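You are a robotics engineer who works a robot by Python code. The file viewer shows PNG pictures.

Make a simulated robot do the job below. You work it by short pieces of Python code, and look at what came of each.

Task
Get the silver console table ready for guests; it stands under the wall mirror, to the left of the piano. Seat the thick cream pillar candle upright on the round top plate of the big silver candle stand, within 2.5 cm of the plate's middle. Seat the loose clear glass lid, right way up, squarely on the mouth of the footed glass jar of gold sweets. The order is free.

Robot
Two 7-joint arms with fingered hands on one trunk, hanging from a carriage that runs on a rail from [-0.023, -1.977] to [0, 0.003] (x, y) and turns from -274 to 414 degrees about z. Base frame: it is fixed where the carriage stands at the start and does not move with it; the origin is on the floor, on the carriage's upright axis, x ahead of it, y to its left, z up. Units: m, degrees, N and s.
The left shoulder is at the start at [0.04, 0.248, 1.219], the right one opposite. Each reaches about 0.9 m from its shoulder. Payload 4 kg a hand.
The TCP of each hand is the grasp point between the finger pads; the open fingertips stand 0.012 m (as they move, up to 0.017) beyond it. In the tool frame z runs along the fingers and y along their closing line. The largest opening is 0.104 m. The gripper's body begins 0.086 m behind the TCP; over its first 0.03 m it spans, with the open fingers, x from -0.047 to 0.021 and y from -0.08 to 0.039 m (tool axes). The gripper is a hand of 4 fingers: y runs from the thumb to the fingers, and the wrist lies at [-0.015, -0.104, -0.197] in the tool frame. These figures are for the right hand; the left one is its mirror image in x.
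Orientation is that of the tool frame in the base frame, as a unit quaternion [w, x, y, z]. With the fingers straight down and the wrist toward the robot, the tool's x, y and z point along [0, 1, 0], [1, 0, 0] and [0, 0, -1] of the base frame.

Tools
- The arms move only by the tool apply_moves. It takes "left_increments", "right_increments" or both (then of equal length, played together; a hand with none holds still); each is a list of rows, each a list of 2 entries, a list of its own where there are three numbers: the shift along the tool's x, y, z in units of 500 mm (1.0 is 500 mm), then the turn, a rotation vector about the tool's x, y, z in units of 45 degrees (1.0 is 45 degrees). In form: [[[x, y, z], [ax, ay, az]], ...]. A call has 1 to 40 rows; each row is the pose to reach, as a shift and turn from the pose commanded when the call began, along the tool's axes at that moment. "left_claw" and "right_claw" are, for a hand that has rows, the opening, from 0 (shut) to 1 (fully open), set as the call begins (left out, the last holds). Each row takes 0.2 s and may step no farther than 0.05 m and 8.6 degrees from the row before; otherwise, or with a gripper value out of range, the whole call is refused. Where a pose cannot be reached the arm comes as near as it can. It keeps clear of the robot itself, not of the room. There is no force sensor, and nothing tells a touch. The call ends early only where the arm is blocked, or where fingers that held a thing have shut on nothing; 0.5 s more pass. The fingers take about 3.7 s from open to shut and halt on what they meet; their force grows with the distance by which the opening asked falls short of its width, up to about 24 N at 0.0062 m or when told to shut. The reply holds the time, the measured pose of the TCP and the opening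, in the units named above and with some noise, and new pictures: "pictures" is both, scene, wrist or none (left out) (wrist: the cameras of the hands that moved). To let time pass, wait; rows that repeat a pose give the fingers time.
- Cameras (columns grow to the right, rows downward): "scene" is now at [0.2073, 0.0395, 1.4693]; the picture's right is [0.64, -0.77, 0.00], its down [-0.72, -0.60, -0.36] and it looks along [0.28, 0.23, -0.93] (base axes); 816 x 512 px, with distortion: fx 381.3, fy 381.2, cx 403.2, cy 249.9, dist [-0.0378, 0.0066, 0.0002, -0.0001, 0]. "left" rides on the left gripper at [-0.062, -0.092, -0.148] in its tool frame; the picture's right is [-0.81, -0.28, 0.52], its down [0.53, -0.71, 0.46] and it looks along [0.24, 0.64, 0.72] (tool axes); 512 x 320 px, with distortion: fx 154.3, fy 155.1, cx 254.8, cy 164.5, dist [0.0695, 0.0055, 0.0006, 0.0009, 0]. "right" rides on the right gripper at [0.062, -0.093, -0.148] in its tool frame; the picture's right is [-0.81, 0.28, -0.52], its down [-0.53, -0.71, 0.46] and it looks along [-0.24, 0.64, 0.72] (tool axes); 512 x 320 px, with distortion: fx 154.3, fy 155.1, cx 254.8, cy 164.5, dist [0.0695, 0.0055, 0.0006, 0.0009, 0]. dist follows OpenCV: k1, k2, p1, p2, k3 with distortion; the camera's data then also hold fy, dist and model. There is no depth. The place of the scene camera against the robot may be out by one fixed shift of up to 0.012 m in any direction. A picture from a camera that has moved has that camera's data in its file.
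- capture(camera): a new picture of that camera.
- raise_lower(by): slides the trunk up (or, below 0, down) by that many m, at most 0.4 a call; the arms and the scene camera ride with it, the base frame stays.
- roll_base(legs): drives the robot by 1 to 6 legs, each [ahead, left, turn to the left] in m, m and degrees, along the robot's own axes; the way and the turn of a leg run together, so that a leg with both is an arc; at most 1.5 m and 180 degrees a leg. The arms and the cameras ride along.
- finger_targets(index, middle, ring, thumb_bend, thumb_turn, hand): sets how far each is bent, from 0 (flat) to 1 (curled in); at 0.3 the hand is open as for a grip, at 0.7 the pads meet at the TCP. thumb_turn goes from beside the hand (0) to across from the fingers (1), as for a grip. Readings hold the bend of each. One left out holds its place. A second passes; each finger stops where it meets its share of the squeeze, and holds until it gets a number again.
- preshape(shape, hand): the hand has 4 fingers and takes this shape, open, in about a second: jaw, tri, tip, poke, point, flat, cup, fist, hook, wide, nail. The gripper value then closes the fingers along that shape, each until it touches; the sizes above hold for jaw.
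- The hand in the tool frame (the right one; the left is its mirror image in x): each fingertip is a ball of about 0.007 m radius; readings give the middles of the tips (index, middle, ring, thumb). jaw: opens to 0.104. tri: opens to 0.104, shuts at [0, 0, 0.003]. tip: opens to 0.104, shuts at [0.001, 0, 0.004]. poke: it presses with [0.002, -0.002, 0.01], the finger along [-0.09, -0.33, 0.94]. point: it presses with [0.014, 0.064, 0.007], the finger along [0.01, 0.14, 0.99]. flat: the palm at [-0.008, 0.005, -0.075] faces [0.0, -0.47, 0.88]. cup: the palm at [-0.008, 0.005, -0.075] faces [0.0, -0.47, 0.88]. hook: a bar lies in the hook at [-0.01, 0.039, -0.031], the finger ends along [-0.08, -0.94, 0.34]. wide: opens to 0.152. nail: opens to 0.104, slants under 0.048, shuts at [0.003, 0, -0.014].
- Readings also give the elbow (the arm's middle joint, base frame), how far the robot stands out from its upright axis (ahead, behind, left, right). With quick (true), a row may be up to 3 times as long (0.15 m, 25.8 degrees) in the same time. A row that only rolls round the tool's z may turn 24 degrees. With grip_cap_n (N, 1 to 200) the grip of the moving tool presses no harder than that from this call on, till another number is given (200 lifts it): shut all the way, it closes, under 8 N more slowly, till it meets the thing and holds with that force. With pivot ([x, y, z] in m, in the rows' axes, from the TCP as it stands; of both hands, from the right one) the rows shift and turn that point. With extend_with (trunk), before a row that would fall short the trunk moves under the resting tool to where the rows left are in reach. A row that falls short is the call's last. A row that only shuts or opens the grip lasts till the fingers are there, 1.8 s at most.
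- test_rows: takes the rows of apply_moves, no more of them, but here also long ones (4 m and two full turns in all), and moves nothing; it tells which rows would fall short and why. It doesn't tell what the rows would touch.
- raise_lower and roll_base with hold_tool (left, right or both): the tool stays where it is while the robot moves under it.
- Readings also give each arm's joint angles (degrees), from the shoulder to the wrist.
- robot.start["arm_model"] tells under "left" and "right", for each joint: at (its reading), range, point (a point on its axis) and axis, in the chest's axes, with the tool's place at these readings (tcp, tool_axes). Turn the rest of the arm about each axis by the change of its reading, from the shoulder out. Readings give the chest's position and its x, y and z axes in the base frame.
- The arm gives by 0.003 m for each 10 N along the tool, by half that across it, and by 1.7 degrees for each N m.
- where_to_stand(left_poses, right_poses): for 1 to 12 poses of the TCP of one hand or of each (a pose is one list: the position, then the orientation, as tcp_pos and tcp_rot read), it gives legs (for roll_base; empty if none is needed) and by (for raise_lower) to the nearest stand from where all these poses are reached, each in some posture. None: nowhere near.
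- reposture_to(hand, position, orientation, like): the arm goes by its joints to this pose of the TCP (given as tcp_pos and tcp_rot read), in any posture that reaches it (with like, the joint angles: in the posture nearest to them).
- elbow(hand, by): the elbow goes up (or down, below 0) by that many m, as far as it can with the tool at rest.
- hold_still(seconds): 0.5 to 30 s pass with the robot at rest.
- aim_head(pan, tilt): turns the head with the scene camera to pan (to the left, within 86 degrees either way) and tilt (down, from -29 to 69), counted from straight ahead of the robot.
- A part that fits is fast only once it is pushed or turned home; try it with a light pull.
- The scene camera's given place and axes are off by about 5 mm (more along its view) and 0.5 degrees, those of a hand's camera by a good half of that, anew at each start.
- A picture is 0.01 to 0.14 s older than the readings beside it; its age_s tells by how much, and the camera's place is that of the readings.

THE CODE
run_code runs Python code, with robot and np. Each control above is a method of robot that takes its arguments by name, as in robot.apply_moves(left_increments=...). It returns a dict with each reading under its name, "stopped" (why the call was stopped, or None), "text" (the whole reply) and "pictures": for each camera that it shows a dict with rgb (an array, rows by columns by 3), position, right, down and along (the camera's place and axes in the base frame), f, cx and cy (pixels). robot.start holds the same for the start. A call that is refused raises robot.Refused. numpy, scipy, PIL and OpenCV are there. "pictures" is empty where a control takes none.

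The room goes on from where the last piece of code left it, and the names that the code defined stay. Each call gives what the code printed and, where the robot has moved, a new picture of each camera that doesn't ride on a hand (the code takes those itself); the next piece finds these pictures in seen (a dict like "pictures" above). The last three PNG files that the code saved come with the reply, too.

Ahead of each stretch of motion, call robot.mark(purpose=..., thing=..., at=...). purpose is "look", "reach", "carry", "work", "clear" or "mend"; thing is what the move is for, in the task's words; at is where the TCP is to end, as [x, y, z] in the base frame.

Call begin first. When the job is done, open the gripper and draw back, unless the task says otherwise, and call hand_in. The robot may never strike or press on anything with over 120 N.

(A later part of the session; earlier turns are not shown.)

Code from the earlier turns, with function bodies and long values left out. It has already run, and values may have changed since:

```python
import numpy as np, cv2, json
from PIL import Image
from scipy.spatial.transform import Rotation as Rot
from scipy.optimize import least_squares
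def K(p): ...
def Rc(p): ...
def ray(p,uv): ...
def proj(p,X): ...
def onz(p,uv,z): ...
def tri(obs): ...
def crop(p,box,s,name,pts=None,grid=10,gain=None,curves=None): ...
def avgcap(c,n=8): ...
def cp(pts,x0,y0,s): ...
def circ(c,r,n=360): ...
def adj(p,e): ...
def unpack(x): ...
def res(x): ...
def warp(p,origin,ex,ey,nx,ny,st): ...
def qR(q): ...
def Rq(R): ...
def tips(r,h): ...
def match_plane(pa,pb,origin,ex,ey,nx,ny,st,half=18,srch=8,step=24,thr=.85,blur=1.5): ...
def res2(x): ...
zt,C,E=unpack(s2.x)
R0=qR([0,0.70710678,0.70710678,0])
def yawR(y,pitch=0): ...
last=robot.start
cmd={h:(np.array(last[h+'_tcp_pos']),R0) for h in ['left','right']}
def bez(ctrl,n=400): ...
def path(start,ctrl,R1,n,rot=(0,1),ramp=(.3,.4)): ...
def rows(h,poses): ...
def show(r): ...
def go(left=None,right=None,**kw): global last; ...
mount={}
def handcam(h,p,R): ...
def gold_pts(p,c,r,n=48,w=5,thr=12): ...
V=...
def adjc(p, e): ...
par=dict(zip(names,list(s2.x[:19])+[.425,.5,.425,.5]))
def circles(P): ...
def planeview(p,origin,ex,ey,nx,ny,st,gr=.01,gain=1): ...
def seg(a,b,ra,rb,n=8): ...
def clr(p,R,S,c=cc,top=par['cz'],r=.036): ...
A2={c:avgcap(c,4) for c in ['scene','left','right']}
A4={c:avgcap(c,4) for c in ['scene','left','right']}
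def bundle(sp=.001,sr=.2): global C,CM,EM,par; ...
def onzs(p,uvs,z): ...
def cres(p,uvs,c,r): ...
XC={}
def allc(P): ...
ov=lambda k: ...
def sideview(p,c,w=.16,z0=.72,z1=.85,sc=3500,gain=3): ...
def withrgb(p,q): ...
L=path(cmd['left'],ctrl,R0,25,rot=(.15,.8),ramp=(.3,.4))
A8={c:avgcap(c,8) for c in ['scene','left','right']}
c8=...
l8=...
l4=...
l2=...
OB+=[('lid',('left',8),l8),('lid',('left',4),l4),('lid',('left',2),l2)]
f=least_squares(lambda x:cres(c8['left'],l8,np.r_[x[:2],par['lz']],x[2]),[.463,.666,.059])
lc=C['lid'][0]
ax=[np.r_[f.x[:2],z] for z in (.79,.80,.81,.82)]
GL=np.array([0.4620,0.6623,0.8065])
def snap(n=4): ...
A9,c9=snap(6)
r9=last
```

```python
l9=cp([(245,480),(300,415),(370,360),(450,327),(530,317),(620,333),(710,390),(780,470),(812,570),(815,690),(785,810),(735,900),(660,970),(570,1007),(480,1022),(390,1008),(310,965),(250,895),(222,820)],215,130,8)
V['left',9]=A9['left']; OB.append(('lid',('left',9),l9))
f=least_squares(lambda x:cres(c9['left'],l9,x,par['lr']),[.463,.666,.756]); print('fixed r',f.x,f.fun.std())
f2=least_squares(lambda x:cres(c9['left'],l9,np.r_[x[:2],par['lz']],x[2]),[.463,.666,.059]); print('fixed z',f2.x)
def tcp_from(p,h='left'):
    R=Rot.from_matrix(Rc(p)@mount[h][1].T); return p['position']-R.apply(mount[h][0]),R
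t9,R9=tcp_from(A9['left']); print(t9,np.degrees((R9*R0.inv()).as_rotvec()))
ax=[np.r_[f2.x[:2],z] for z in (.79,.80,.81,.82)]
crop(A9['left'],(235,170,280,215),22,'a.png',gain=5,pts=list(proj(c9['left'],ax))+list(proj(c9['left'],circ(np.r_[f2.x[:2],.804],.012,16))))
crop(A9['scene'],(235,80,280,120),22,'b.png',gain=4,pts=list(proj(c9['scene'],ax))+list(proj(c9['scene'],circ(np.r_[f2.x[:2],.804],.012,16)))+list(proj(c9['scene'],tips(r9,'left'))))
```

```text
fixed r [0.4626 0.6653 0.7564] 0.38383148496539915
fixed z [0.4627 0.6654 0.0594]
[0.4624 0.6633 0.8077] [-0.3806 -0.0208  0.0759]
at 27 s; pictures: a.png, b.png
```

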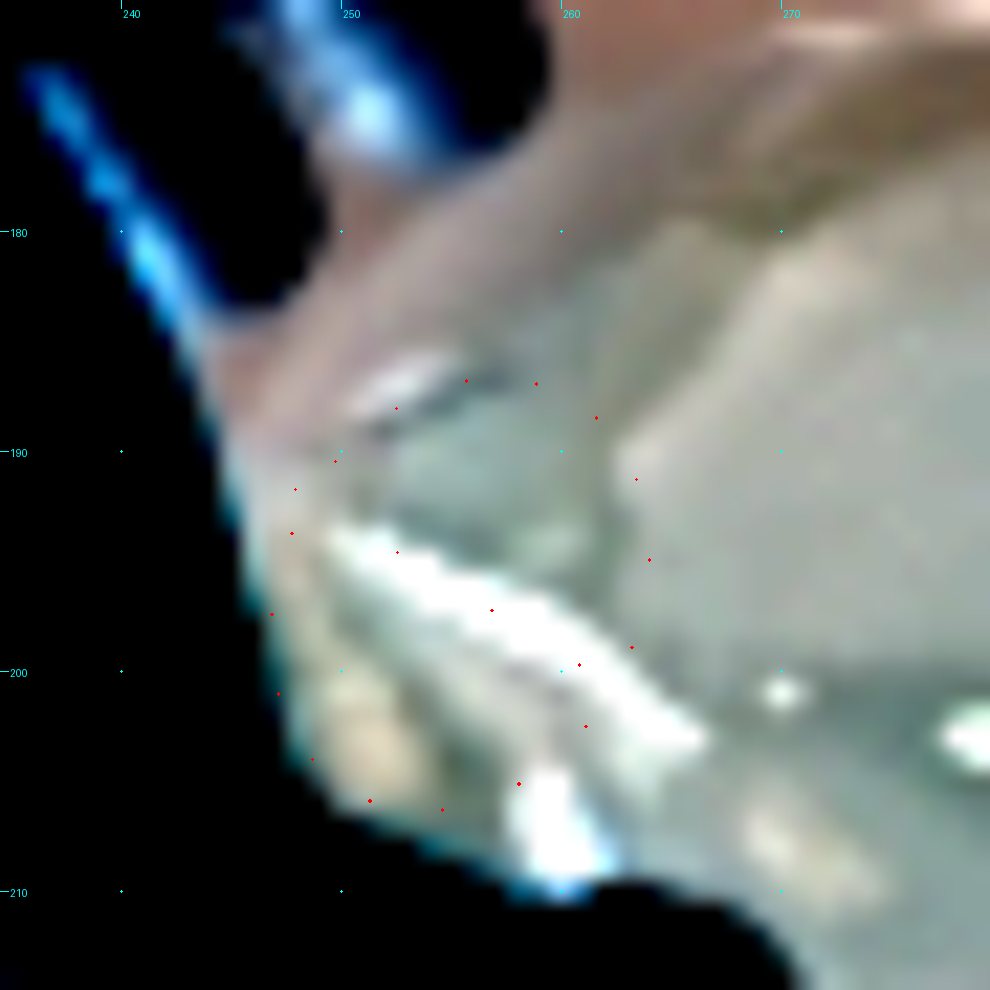

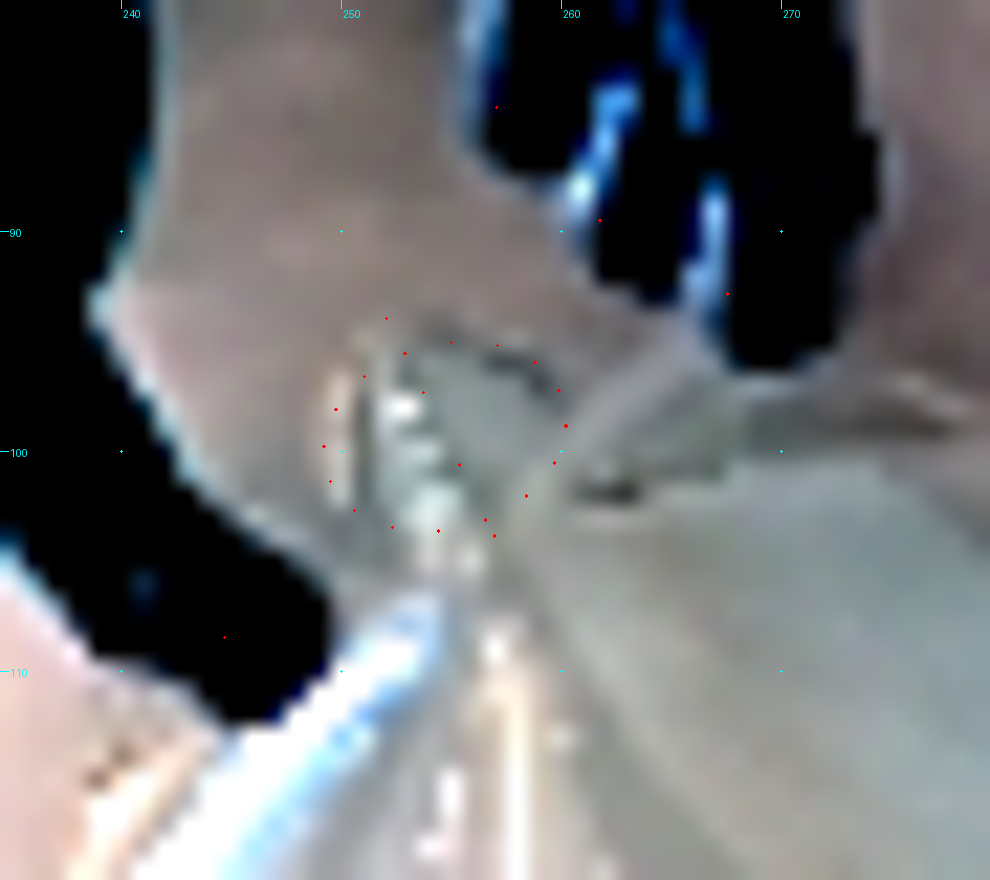

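```python
GL=cmd['left'][0]+[0,0,-0.0018]
robot.mark(purpose='reach',thing='loose clear glass lid',at=GL.tolist())
go([(GL,R0)]*7,left_claw=0.0,grip_cap_n=12)
A10,c10=snap(5); r10=last
crop(A10['left'],(215,130,355,270),8,'a.png',gain=2,pts=list(proj(c10['left'],tips(last,'left')))+list(proj(c10['left'],circ(f.x,par['lr'],36))))
Image.fromarray(np.hstack([sideview(c10[k],lc,z0=.68,z1=.9,sc=3500,gain=2) for k in ['scene','right']])).save('b.png')
```

```text
t 28.5
stopped None
left_tcp_pos [0.4615, 0.6626, 0.8057]
left_tcp_rot [0.001, 0.707, 0.708, -0.002]
left_opening 0.0097
left_bend [0.69, 0.68, 0.71, 0.65, 1.0]
left_fingertips [[-0.006, 0.0093, 0.0044], [0.0114, 0.0098, 0.0036], [0.0268, 0.0048, 0.0006], [-0.0016, -0.0135, 0.0017]]
left_joint angles [-12.4, 65.2, 8.1, 74.1, 83.6, -44.3, -26.0]
left_elbow [0.0418, 0.5441, 1.0827]
right_tcp_pos [0.3902, -0.1509, 0.9512]
right_tcp_rot [0.031, 0.3, 0.948, 0.099]
chest position [-0.0, -0.0014, 1.2192]
at 28 s; pictures: scene, a.png, b.png
```

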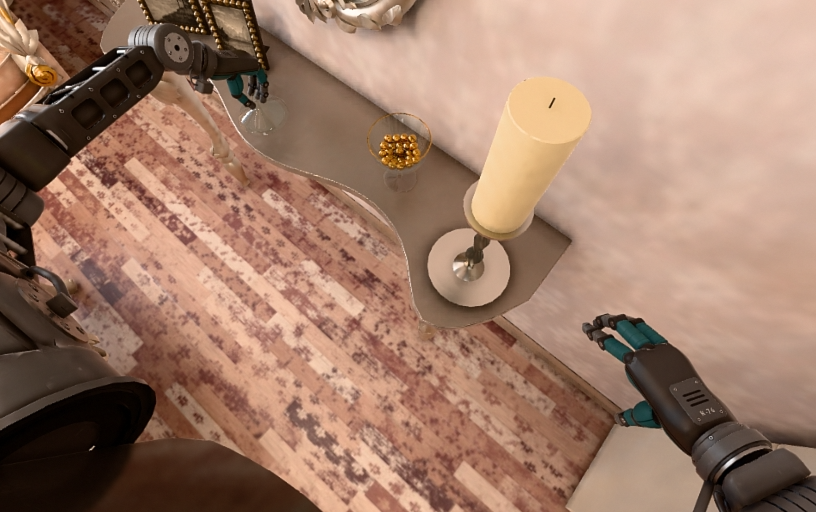

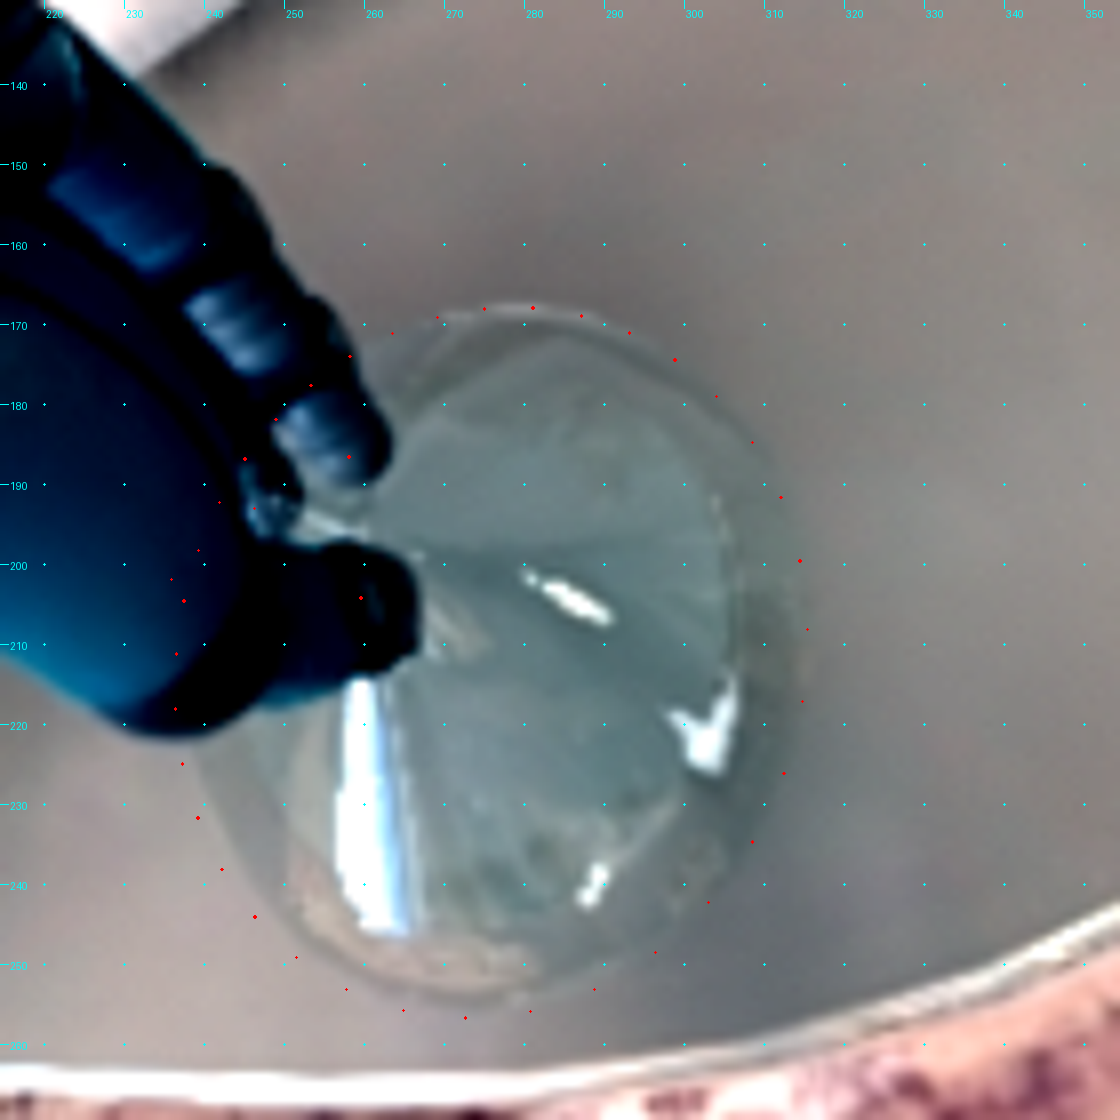

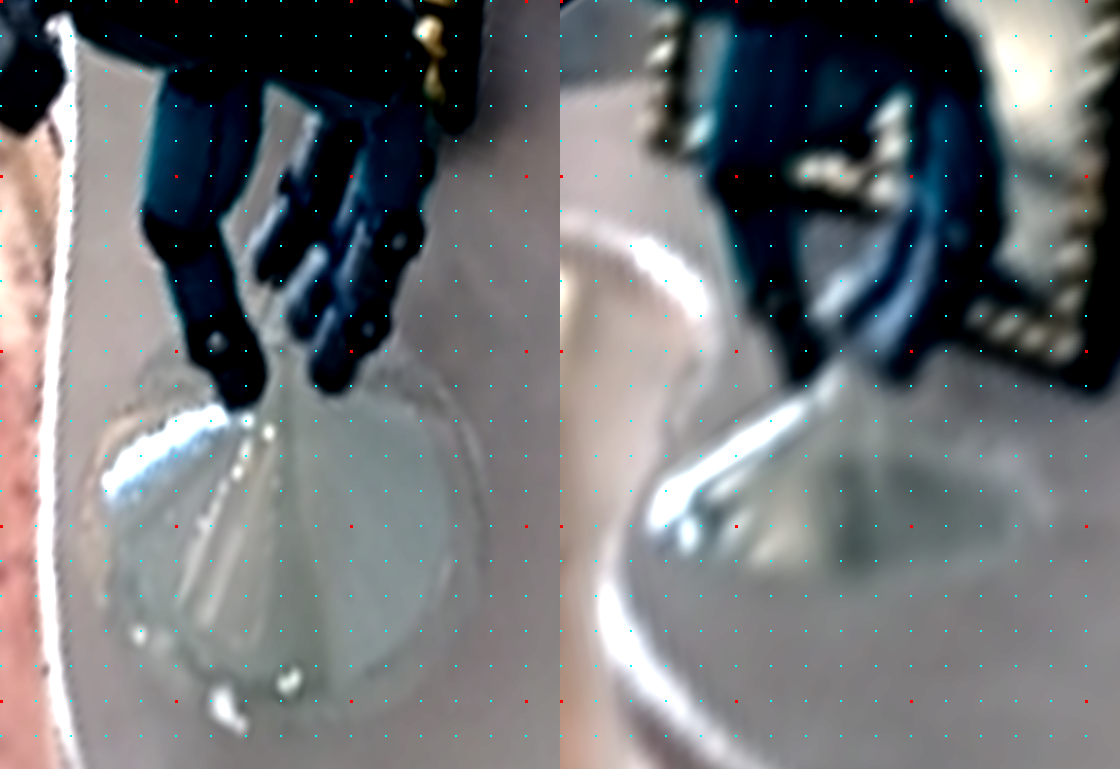

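```python
robot.mark(purpose='carry',thing='loose clear glass lid',at=[0.536,0.313,0.938])
go(path(cmd['left'],[GL+[0,0,.03],GL+[0.002,-.008,.05]],R0,6,ramp=(.6,.4)))
A11,c11=snap(8); r11=last
crop(A11['left'],(215,130,355,270),8,'a.png',gain=3,pts=list(proj(c10['left'],circ(f.x,par['lr'],36))))
Image.fromarray(np.hstack([sideview(c11[k],lc+[.002,-.008,0],z0=.73,z1=.95,sc=3500,gain=2.5) for k in ['scene','right']])).save('b.png')
crop(A11['scene'],(220,65,300,135),14,'c.png',gain=4)
```

```text
t 30.2
stopped None
left_tcp_pos [0.4642, 0.6535, 0.8563]
left_tcp_rot [0.001, 0.707, 0.708, -0.002]
left_opening 0.0078
left_bend [0.71, 0.69, 0.71, 0.66, 1.0]
left_fingertips [[-0.0061, 0.007, 0.0028], [0.0112, 0.0087, 0.0048], [0.0275, 0.0045, 0.0013], [-0.0006, -0.011, 0.0018]]
left_joint angles [-20.0, 68.8, 17.1, 81.1, 82.9, -47.6, -19.7]
left_elbow [0.0304, 0.5527, 1.1059]
right_tcp_pos [0.3903, -0.1508, 0.9512]
right_tcp_rot [0.031, 0.3, 0.948, 0.099]
chest position [0.0001, -0.0014, 1.2193]
at 30 s; pictures: scene, a.png, b.png, c.png
```

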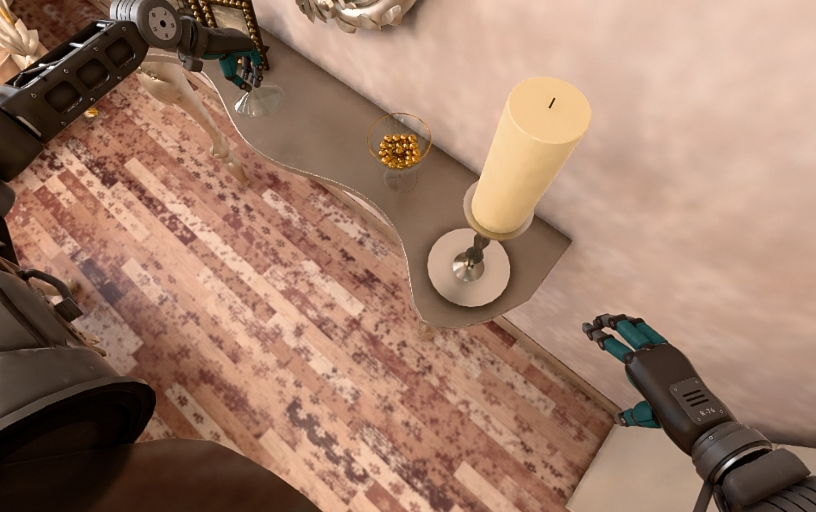

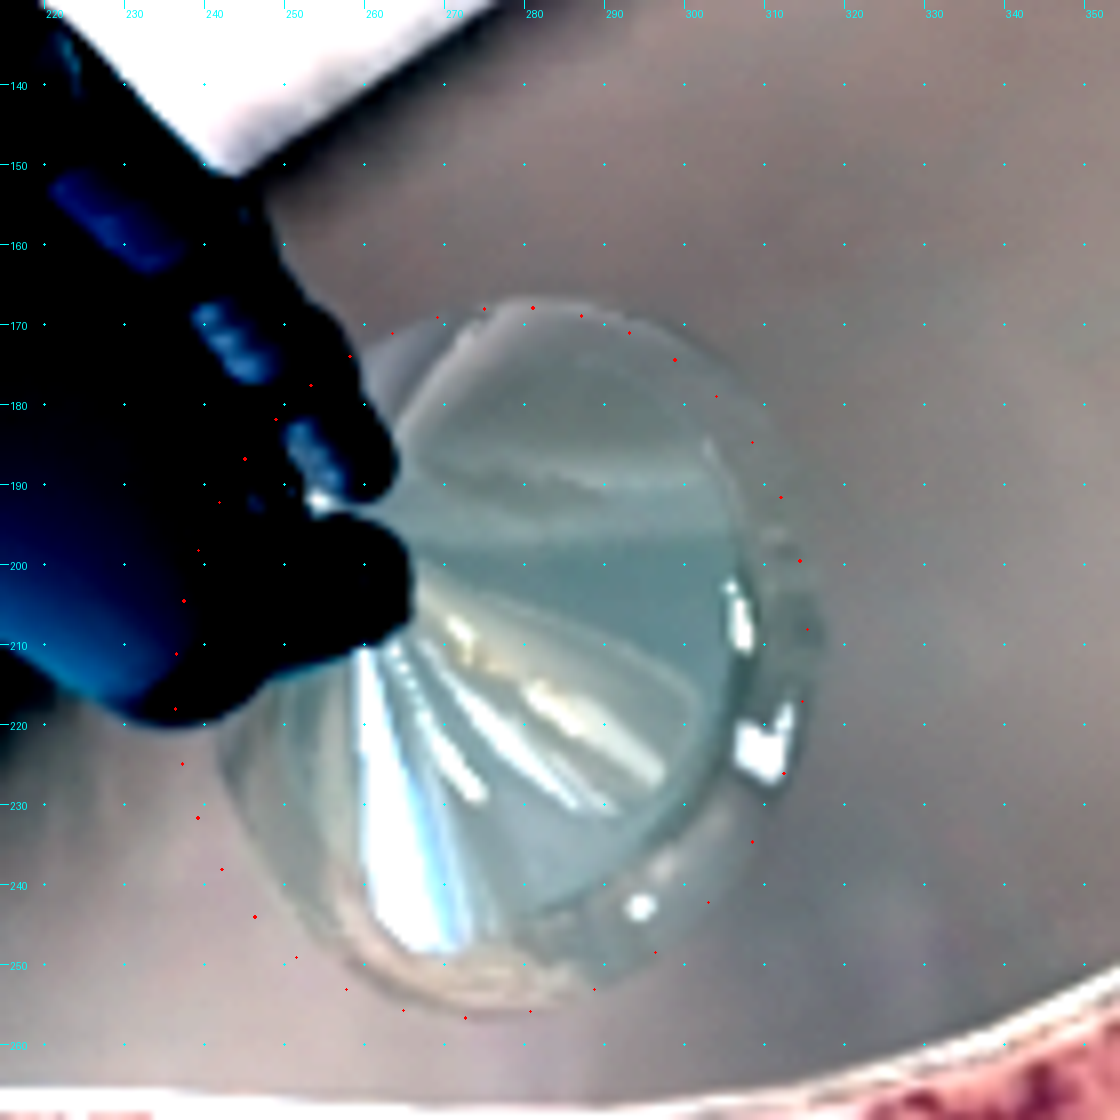

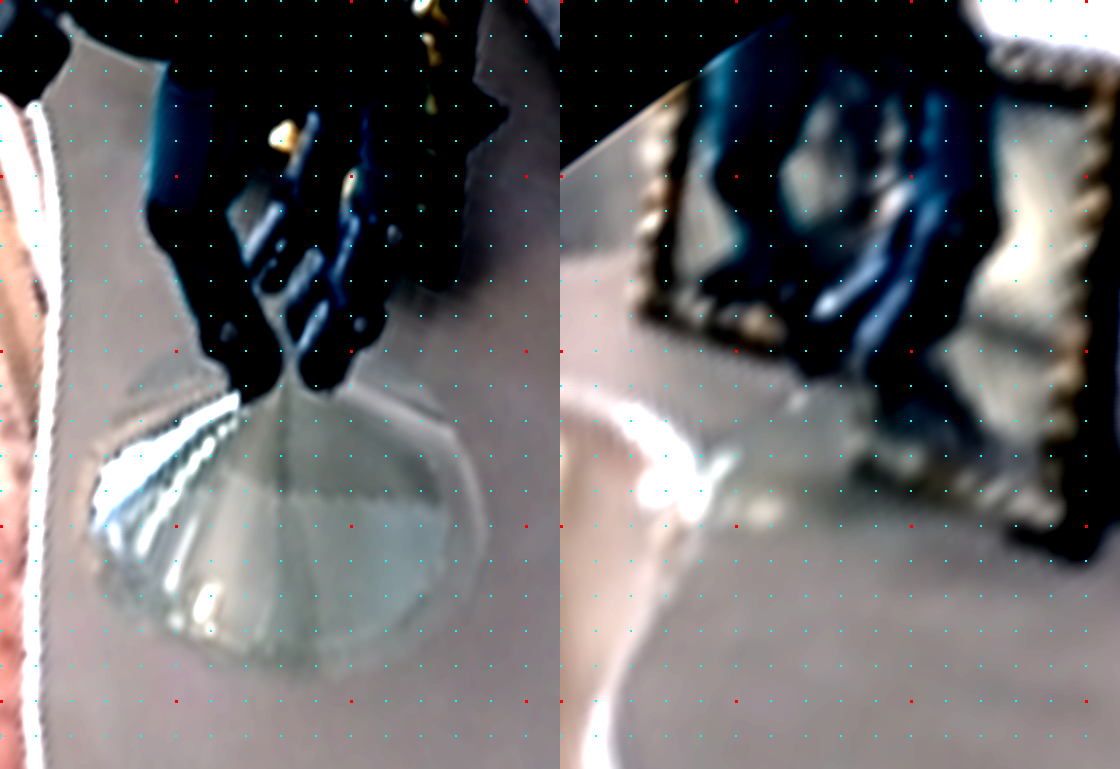

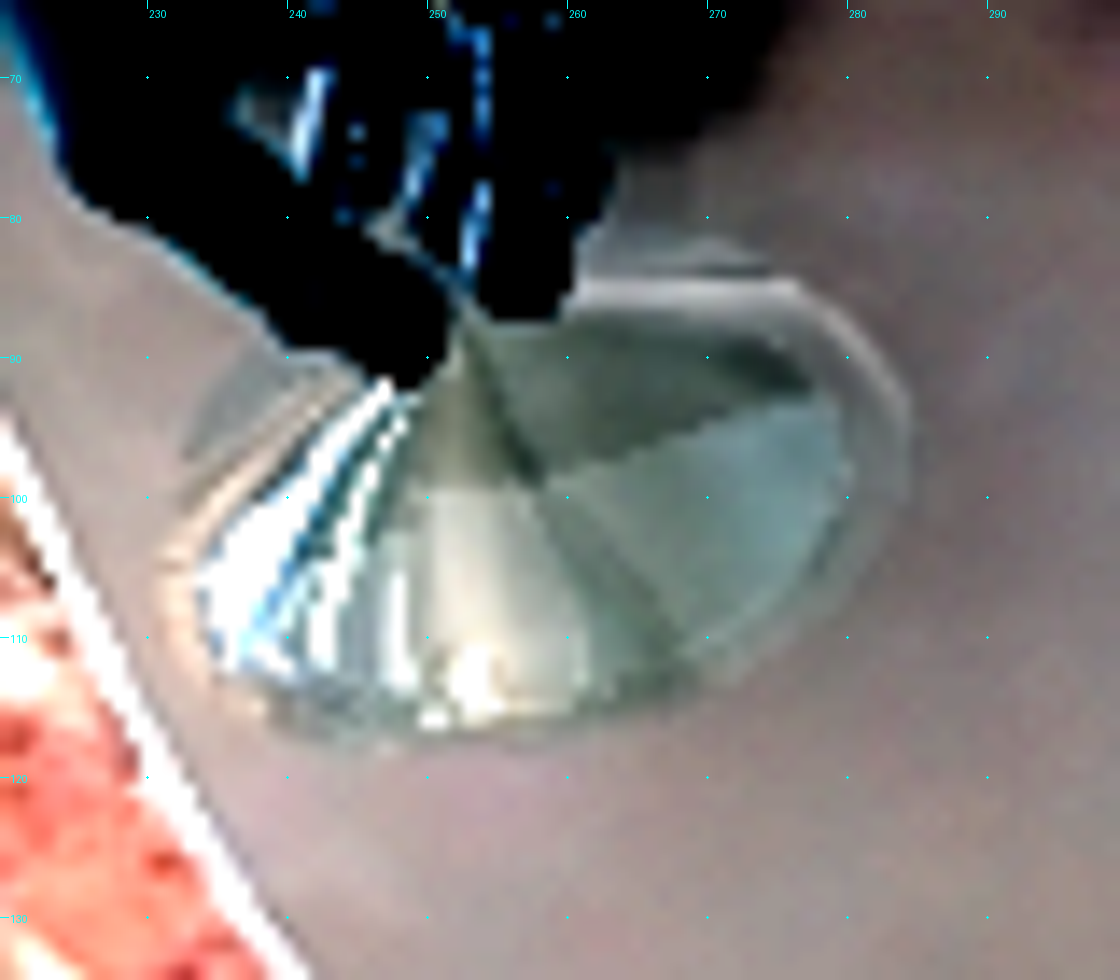

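```python
def circ3(x,r,n=120,dz=0):
    t=np.linspace(0,2*np.pi,n,endpoint=False); return x[:3]+Rot.from_rotvec([x[3],x[4],0]).apply(np.c_[r*np.cos(t),r*np.sin(t),np.full(n,dz)])
def curve_res(p,uvs,X):
    uvs=np.array(uvs); a=proj(p,X); b=np.roll(a,-1,0); m=(a+b)/2
    i=np.linalg.norm(uvs[:,None]-m[None],axis=2).argmin(1); t=b[i]-a[i]; t/=np.linalg.norm(t,axis=1)[:,None]; d=uvs-a[i]
    return d[:,0]*t[:,1]-d[:,1]*t[:,0]
def fitlid(ob,x0,r=None):
    r=r or par['lr']
    s=least_squares(lambda x:np.concatenate([curve_res(p,uv,circ3(x,r)) for p,uv in ob]),x0,x_scale=[.01,.01,.01,.1,.1])
    sd=np.sqrt(np.diag(np.linalg.pinv(s.jac.T@s.jac)))*.5
    print('lid',s.x[:3],np.degrees(s.x[3:]),'rms',s.fun.std().round(2),'sd',sd[:3],np.degrees(sd[3:])); return s.x
l11=cp([(365,355),(440,318),(540,296),(630,310),(710,352),(780,440),(815,550),(826,640),(810,740),(770,820),(690,920),(600,990),(510,1020),(430,1012),(350,965),(280,885),(235,805),(215,740)],215,130,8)
s11=cp([(157,560),(170,650),(230,712),(320,747),(420,752),(530,735),(650,705),(760,655),(850,570),(905,480),(912,420),(875,340),(720,238),(185,450),(230,370)],220,65,14)
x11=fitlid([(c11['left'],l11),(c11['scene'],s11)],[.465,.67,.81,-.2,0])
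fitlid([(c11['left'],l11)],x11)
t11,R11=tcp_from(A11['left']); print(t11)
n=Rot.from_rotvec([x11[3],x11[4],0]).apply([0,0,1]); print(n,[R11.inv().apply(x11[:3]+n*h-t11) for h in (0,.038,.048,.064)])
A11b,c11b=snap(4)
crop(A11b['left'],(215,130,355,270),8,'a.png',pts=list(proj(c11['left'],circ3(x11,par['lr'],36))))
crop(A11b['scene'],(220,55,300,125),14,'c.png',pts=list(proj(c11['scene'],circ3(x11,par['lr'],36))))
crop(A11b['right'],(155,0,225,70),14,'b.png',pts=list(proj(c11['right'],circ3(x11,par['lr'],36))))
```

```text
lid [0.4623 0.6519 0.8127] [-7.9212  4.4957] rms 0.7 sd [0.0002 0.0003 0.0005] [0.3769 0.472 ]
lid [0.4634 0.6527 0.8089] [-6.5654  2.6597] rms 0.54 sd [0.0003 0.0003 0.0009] [0.6907 0.7591]
[0.4634 0.6542 0.8561]
[0.0781 0.1377 0.9874] [array([-0.0021, -0.0011,  0.0435]), array([0.0029, 0.0018, 0.0059]), array([ 0.0043,  0.0026, -0.004 ]), array([ 0.0064,  0.0038, -0.0198])]
at 30 s; pictures: a.png, c.png, b.png
```

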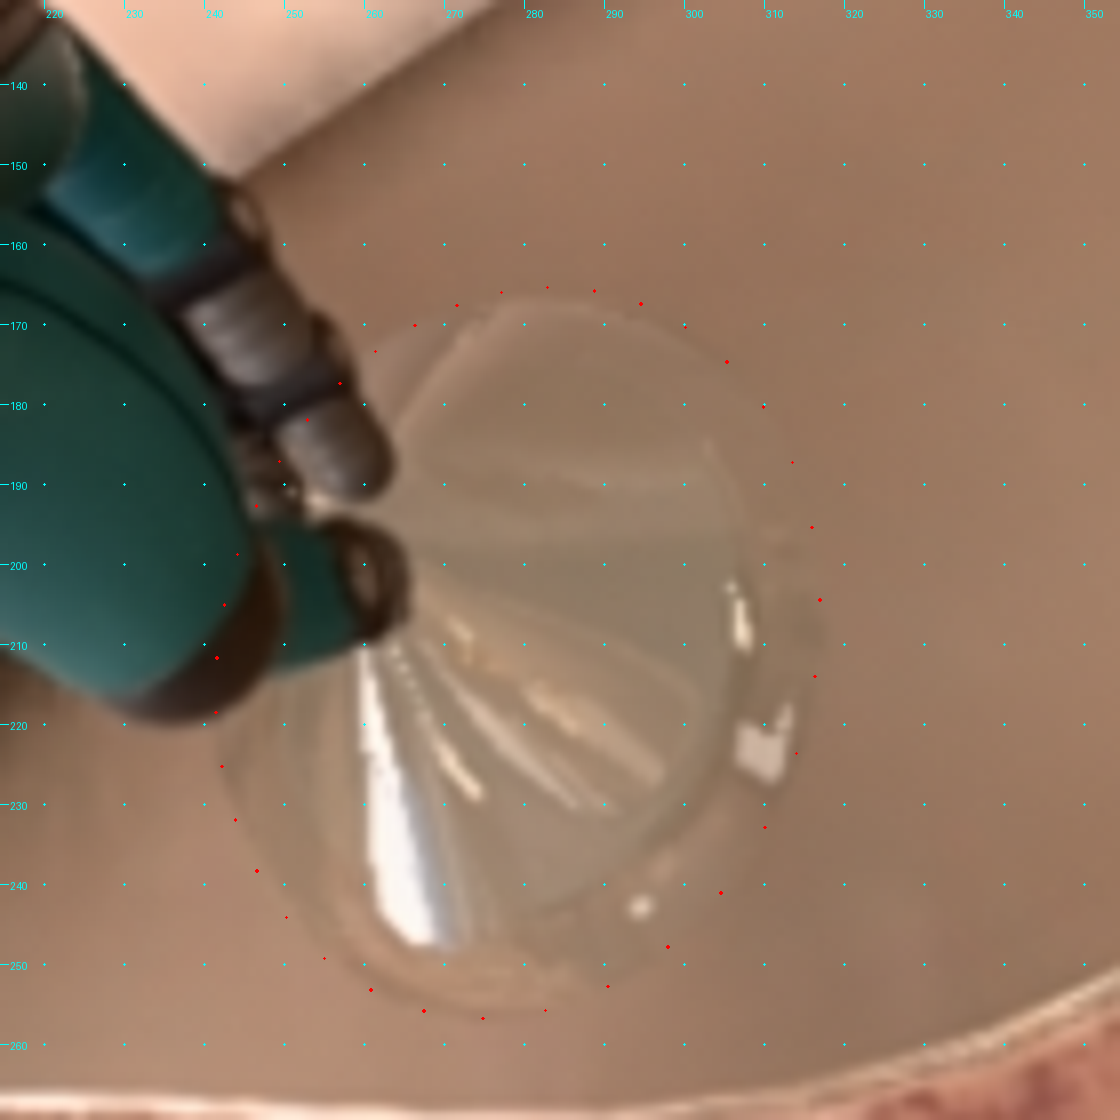

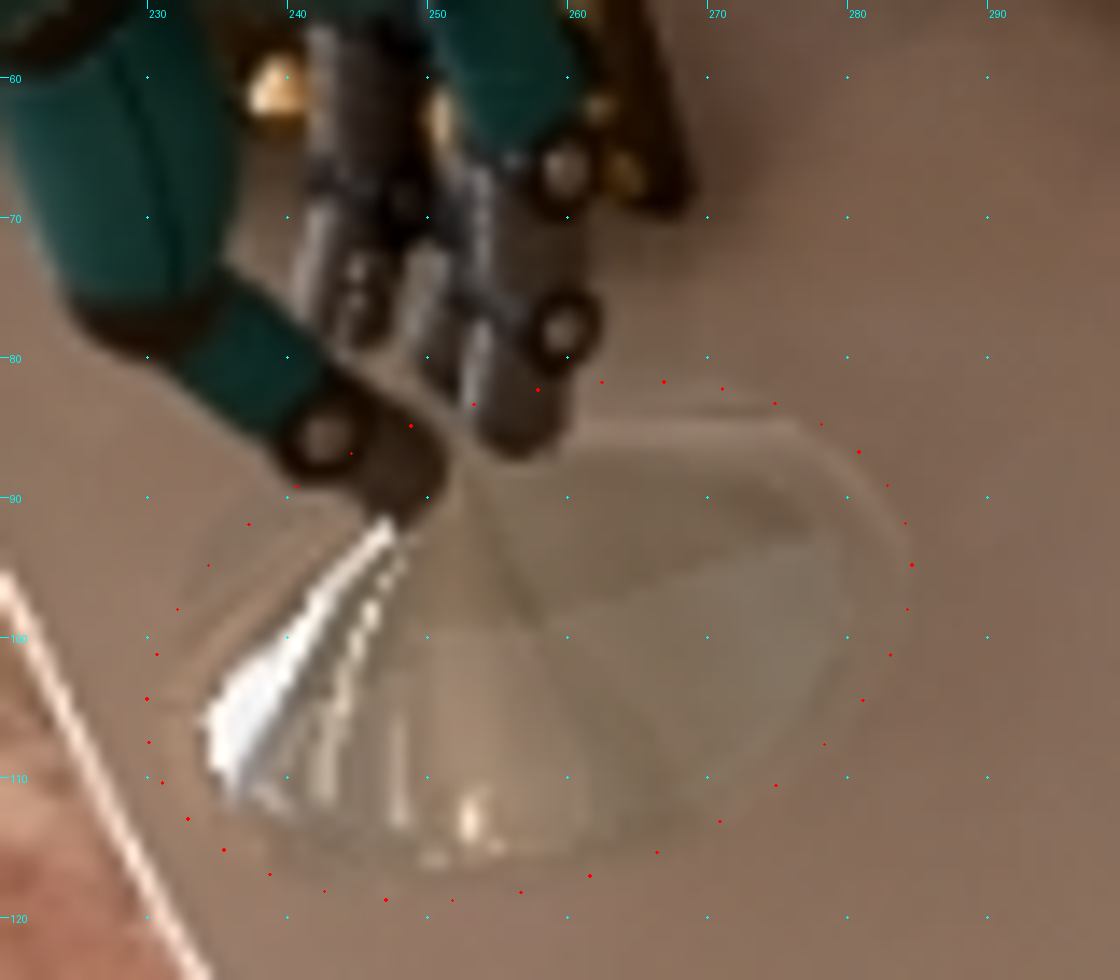

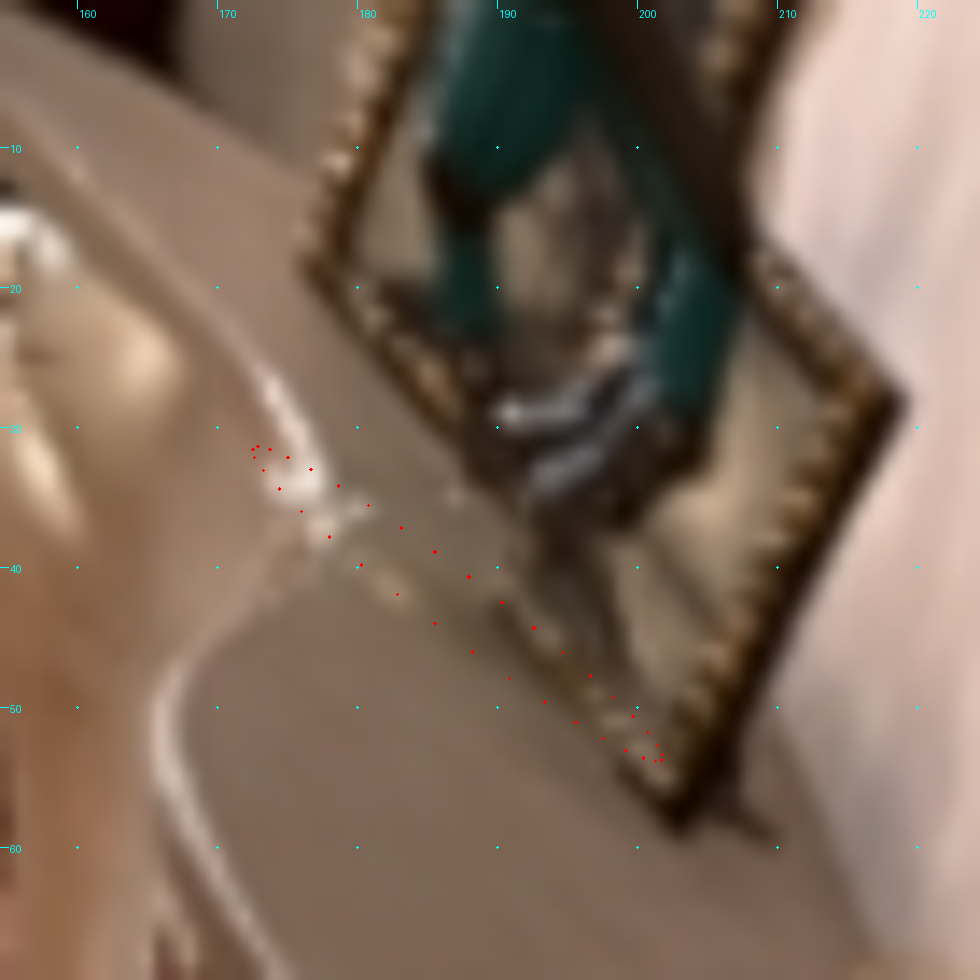

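```python
offl=np.array([-0.002,-0.0007,0.045])
Rl=Rot.from_rotvec(np.radians([7.5,-4,0]))*R0
J=C['rim'][0]
Pl=J+[0,0,.0065]-Rl.apply(offl); print(Pl)
L=path(cmd['left'],[(0.465,0.63,0.96),(0.48,0.47,1.0),(Pl[0],Pl[1]+.01,1.01),Pl+[0,0,.022]],Rl,16,rot=(.1,.85),ramp=(.3,.5))
print(np.array([p+R.apply(offl) for p,R in L]))
t=robot.test_rows(left_increments=rows('left',L))['text']; print(t)
if 'fall short' not in t:
    robot.mark(purpose='carry',thing='loose clear glass lid',at=Pl.tolist())
    go(L)
    A12,c12=snap(8); r12=last
    crop(A12['left'],(215,140,355,280),8,'a.png',gain=2.5)
    crop(A12['scene'],(355,80,445,180),11,'c.png',gain=2.5)
    crop(A12['right'],(200,40,270,110),14,'b.png',gain=2)
```

```text
[0.5345 0.3123 0.9362]
[[0.4634 0.6508 0.8154]
 [0.4638 0.6447 0.8314]
 [0.4651 0.6309 0.8538]
 [0.4682 0.6083 0.8772]
 [0.4727 0.5794 0.8974]
 [0.4784 0.5478 0.9133]
 [0.485  0.5149 0.9255]
 [0.4924 0.4811 0.9347]
 [0.5006 0.4471 0.9411]
 [0.5092 0.4141 0.9446]
 [0.5178 0.3838 0.9448]
 [0.5255 0.3573 0.9418]
 [0.5316 0.3361 0.9352]
 [0.5355 0.3225 0.9257]
 [0.5368 0.3171 0.9168]
 [0.5369 0.3162 0.9133]]
every row is in reach
left fingertips at the last pose, as now bent (base frame): [[0.541, 0.307, 0.955], [0.544, 0.324, 0.957], [0.538, 0.34, 0.962], [0.523, 0.312, 0.956]]
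t 33.8
stopped None
left_tcp_pos [0.5331, 0.3125, 0.9582]
left_tcp_rot [-0.021, 0.705, 0.706, 0.068]
left_opening 0.0073
left_bend [0.71, 0.69, 0.71, 0.66, 1.0]
left_fingertips [[-0.0061, 0.007, 0.0028], [0.0112, 0.0087, 0.0048], [0.0275, 0.0045, 0.0013], [0.0002, -0.0109, 0.0024]]
left_joint angles [-49.0, 120.9, 30.4, 121.0, 47.5, -47.9, 77.3]
left_elbow [0.1915, 0.5183, 1.3178]
right_tcp_pos [0.3902, -0.1507, 0.9512]
right_tcp_rot [0.031, 0.3, 0.948, 0.099]
chest position [-0.0, -0.0013, 1.2195]
at 34 s; pictures: scene, a.png, c.png, b.png
```

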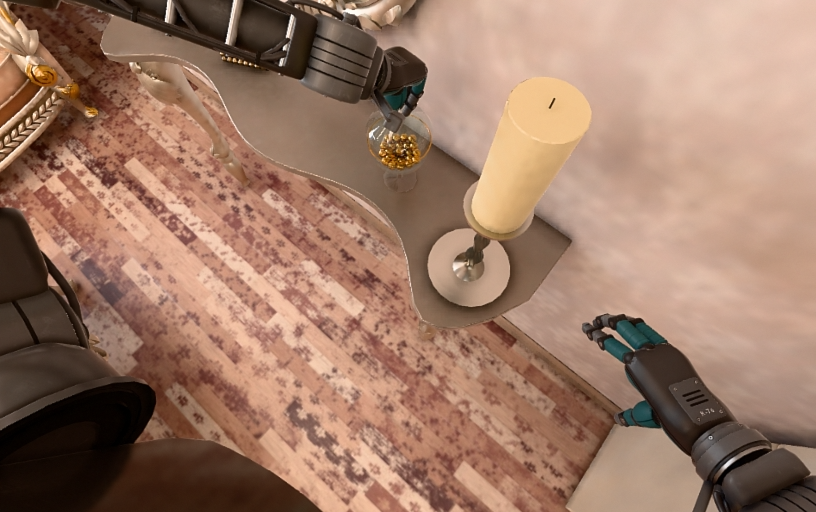

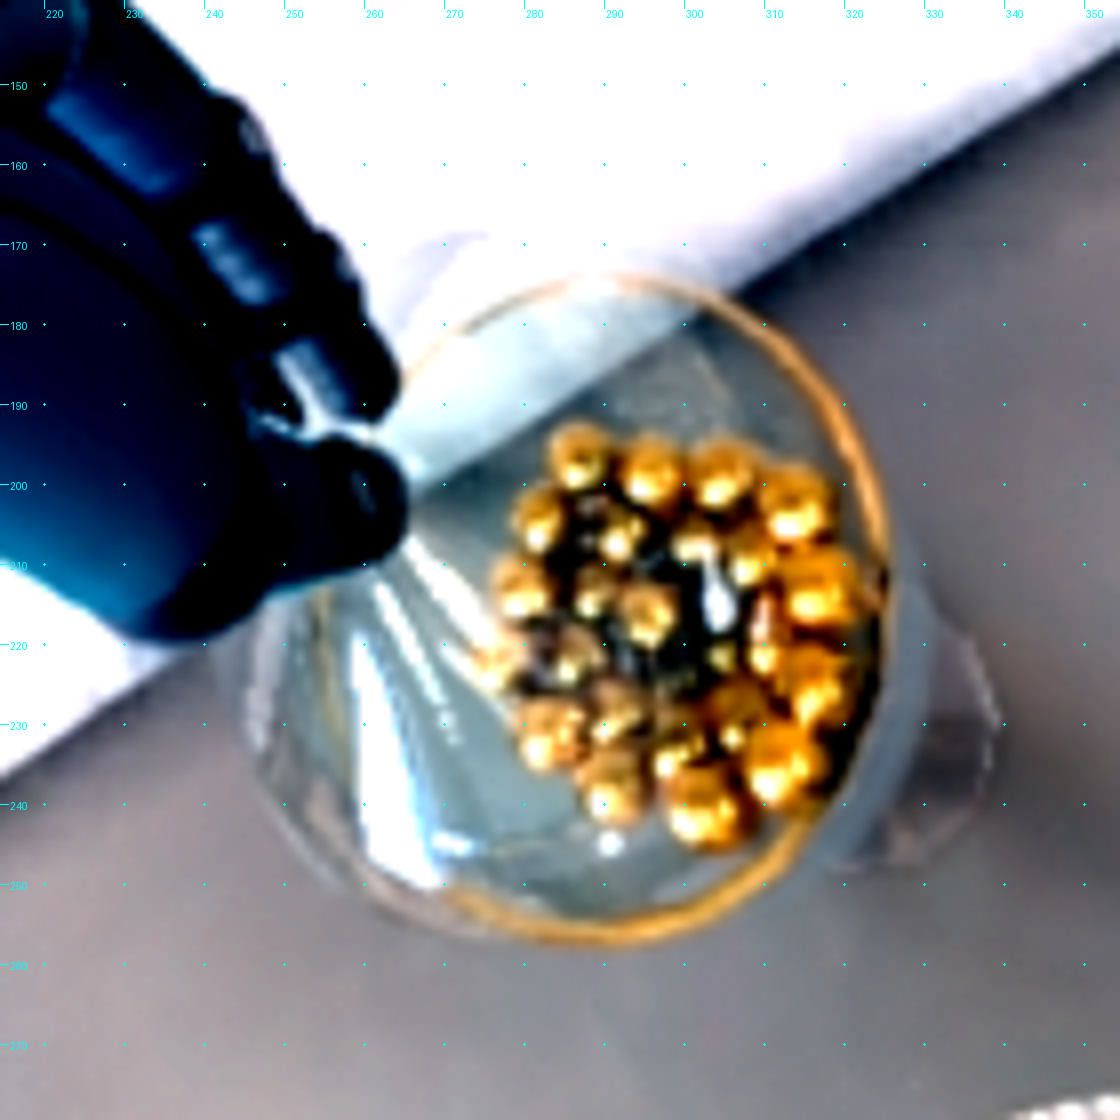

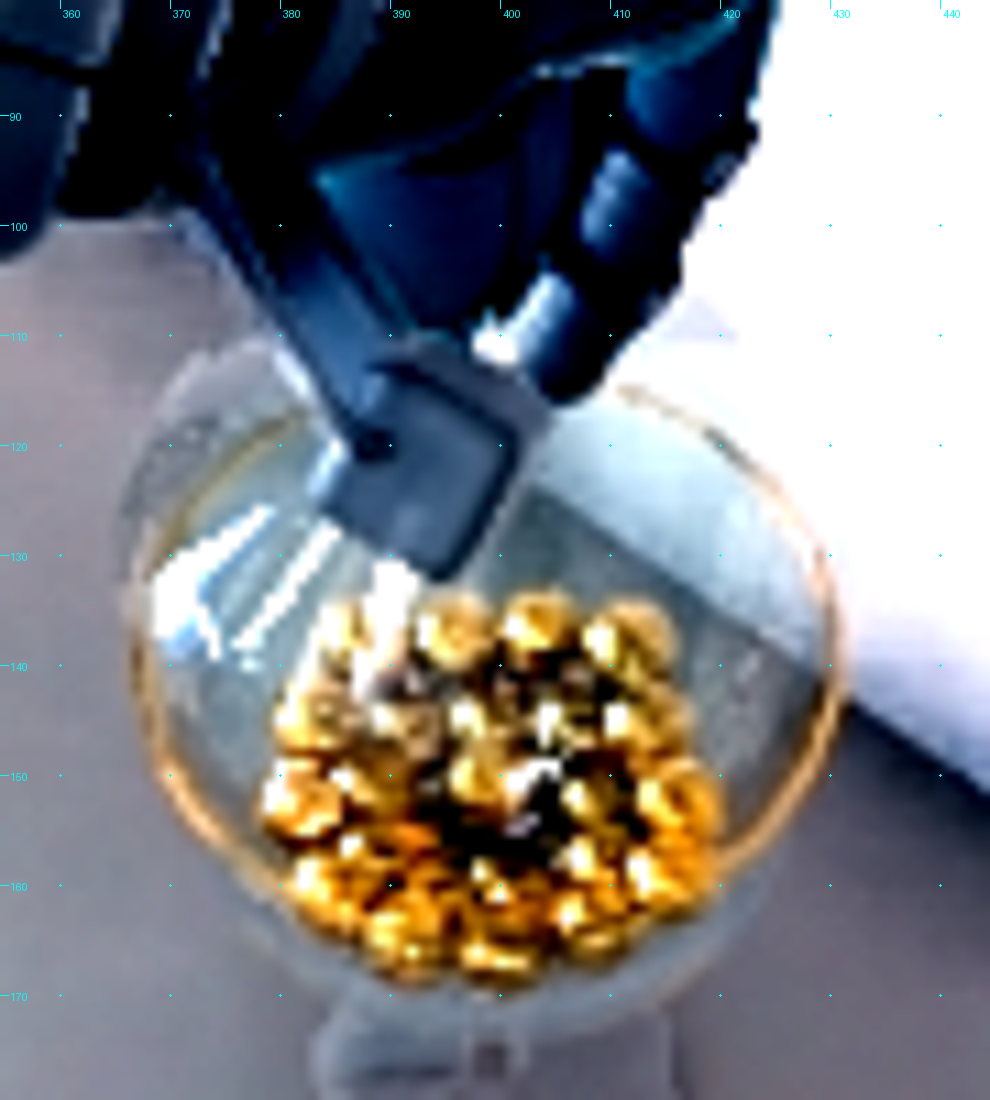

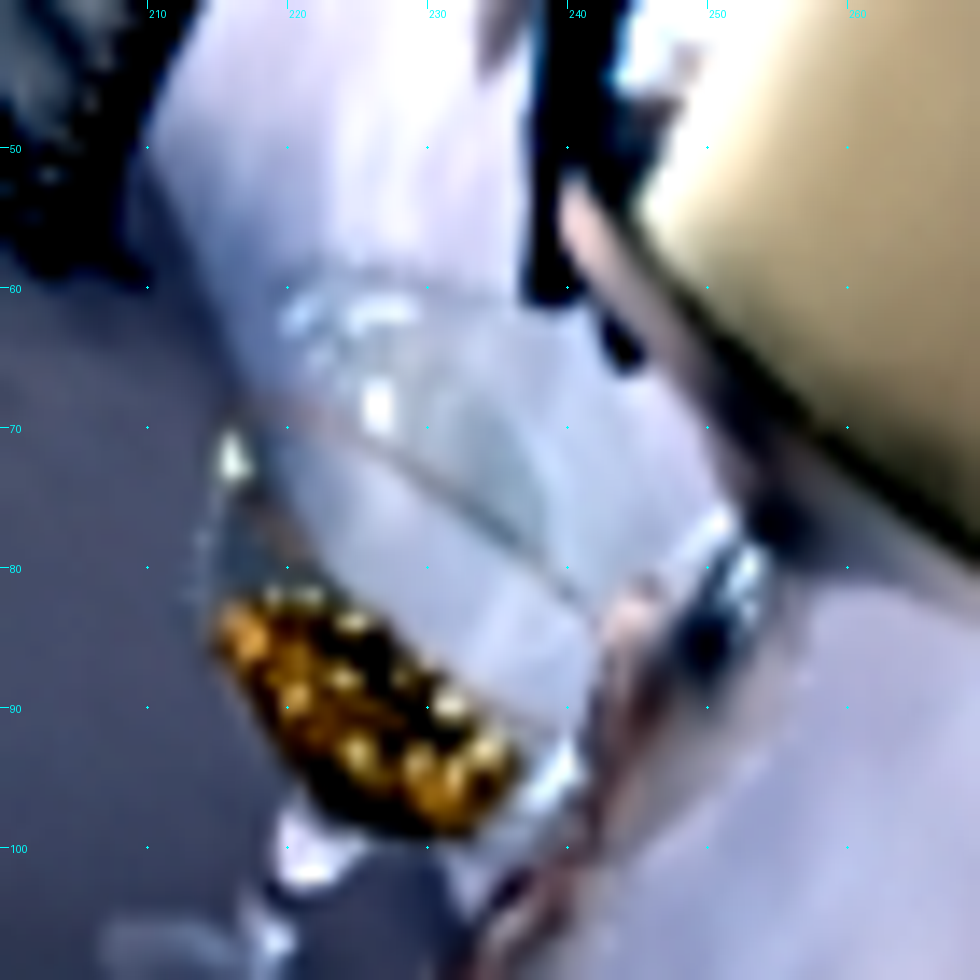

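```python
j12=cp([(410,378),(470,327),(530,295),(600,280),(670,287),(730,315),(790,368),(840,440),(875,520),(885,600),(878,680),(790,850),(730,902),(660,928),(590,935),(520,922),(470,900),(342,755),(328,680),(321,610)],215,140,8)
xj=fitlid([(c12['left'],j12)],np.r_[J,0,0],par['jr'])
fj=least_squares(lambda x:cres(c12['left'],j12,x,par['jr']),J); print('jar level',fj.x,fj.fun.std(),J)
fj2=least_squares(lambda x:cres(c12['left'],j12,np.r_[x[:2],J[2]],x[2]),[J[0],J[1],.057]); print('jar z fixed',fj2.x)
x12=fitlid([(c12['left'],l11)],np.r_[J+[0,0,.028],0,0])
def dif(a,b):
    q=dict(a); fa=a['rgb'].astype(float); fb=b['rgb'].astype(float); d=np.log((fa+10)/(fb+10)); q['rgb']=np.clip(128+250*d,0,255).astype(np.uint8); return q
crop(A12['left'],(225,150,345,270),9,'a.png',gain=1.2,pts=list(l11))
crop(dif(A12['scene'],A11['scene']),(355,80,445,180),11,'c.png',gain=2,pts=proj(c12['scene'],circ3(x12,par['lr'],36)))
crop(dif(A12['right'],A11['right']),(200,40,270,110),14,'b.png',gain=3,pts=proj(c12['right'],circ3(x12,par['lr'],36)))
```

```text
lid [0.5358 0.3175 0.8837] [-0.1439 -2.1326] rms 0.32 sd [0.0004 0.0004 0.001 ] [0.7714 0.8869]
jar level [0.5354 0.3169 0.885 ] 0.4314886740806944 [0.5369 0.3162 0.8848]
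jar z fixed [0.5355 0.3169 0.0573]
lid [0.5368 0.3178 0.9123] [ 0.8871 -1.2178] rms 0.54 sd [0.0004 0.0004 0.0008] [0.7184 0.7622]
at 34 s; pictures: a.png, c.png, b.png
```

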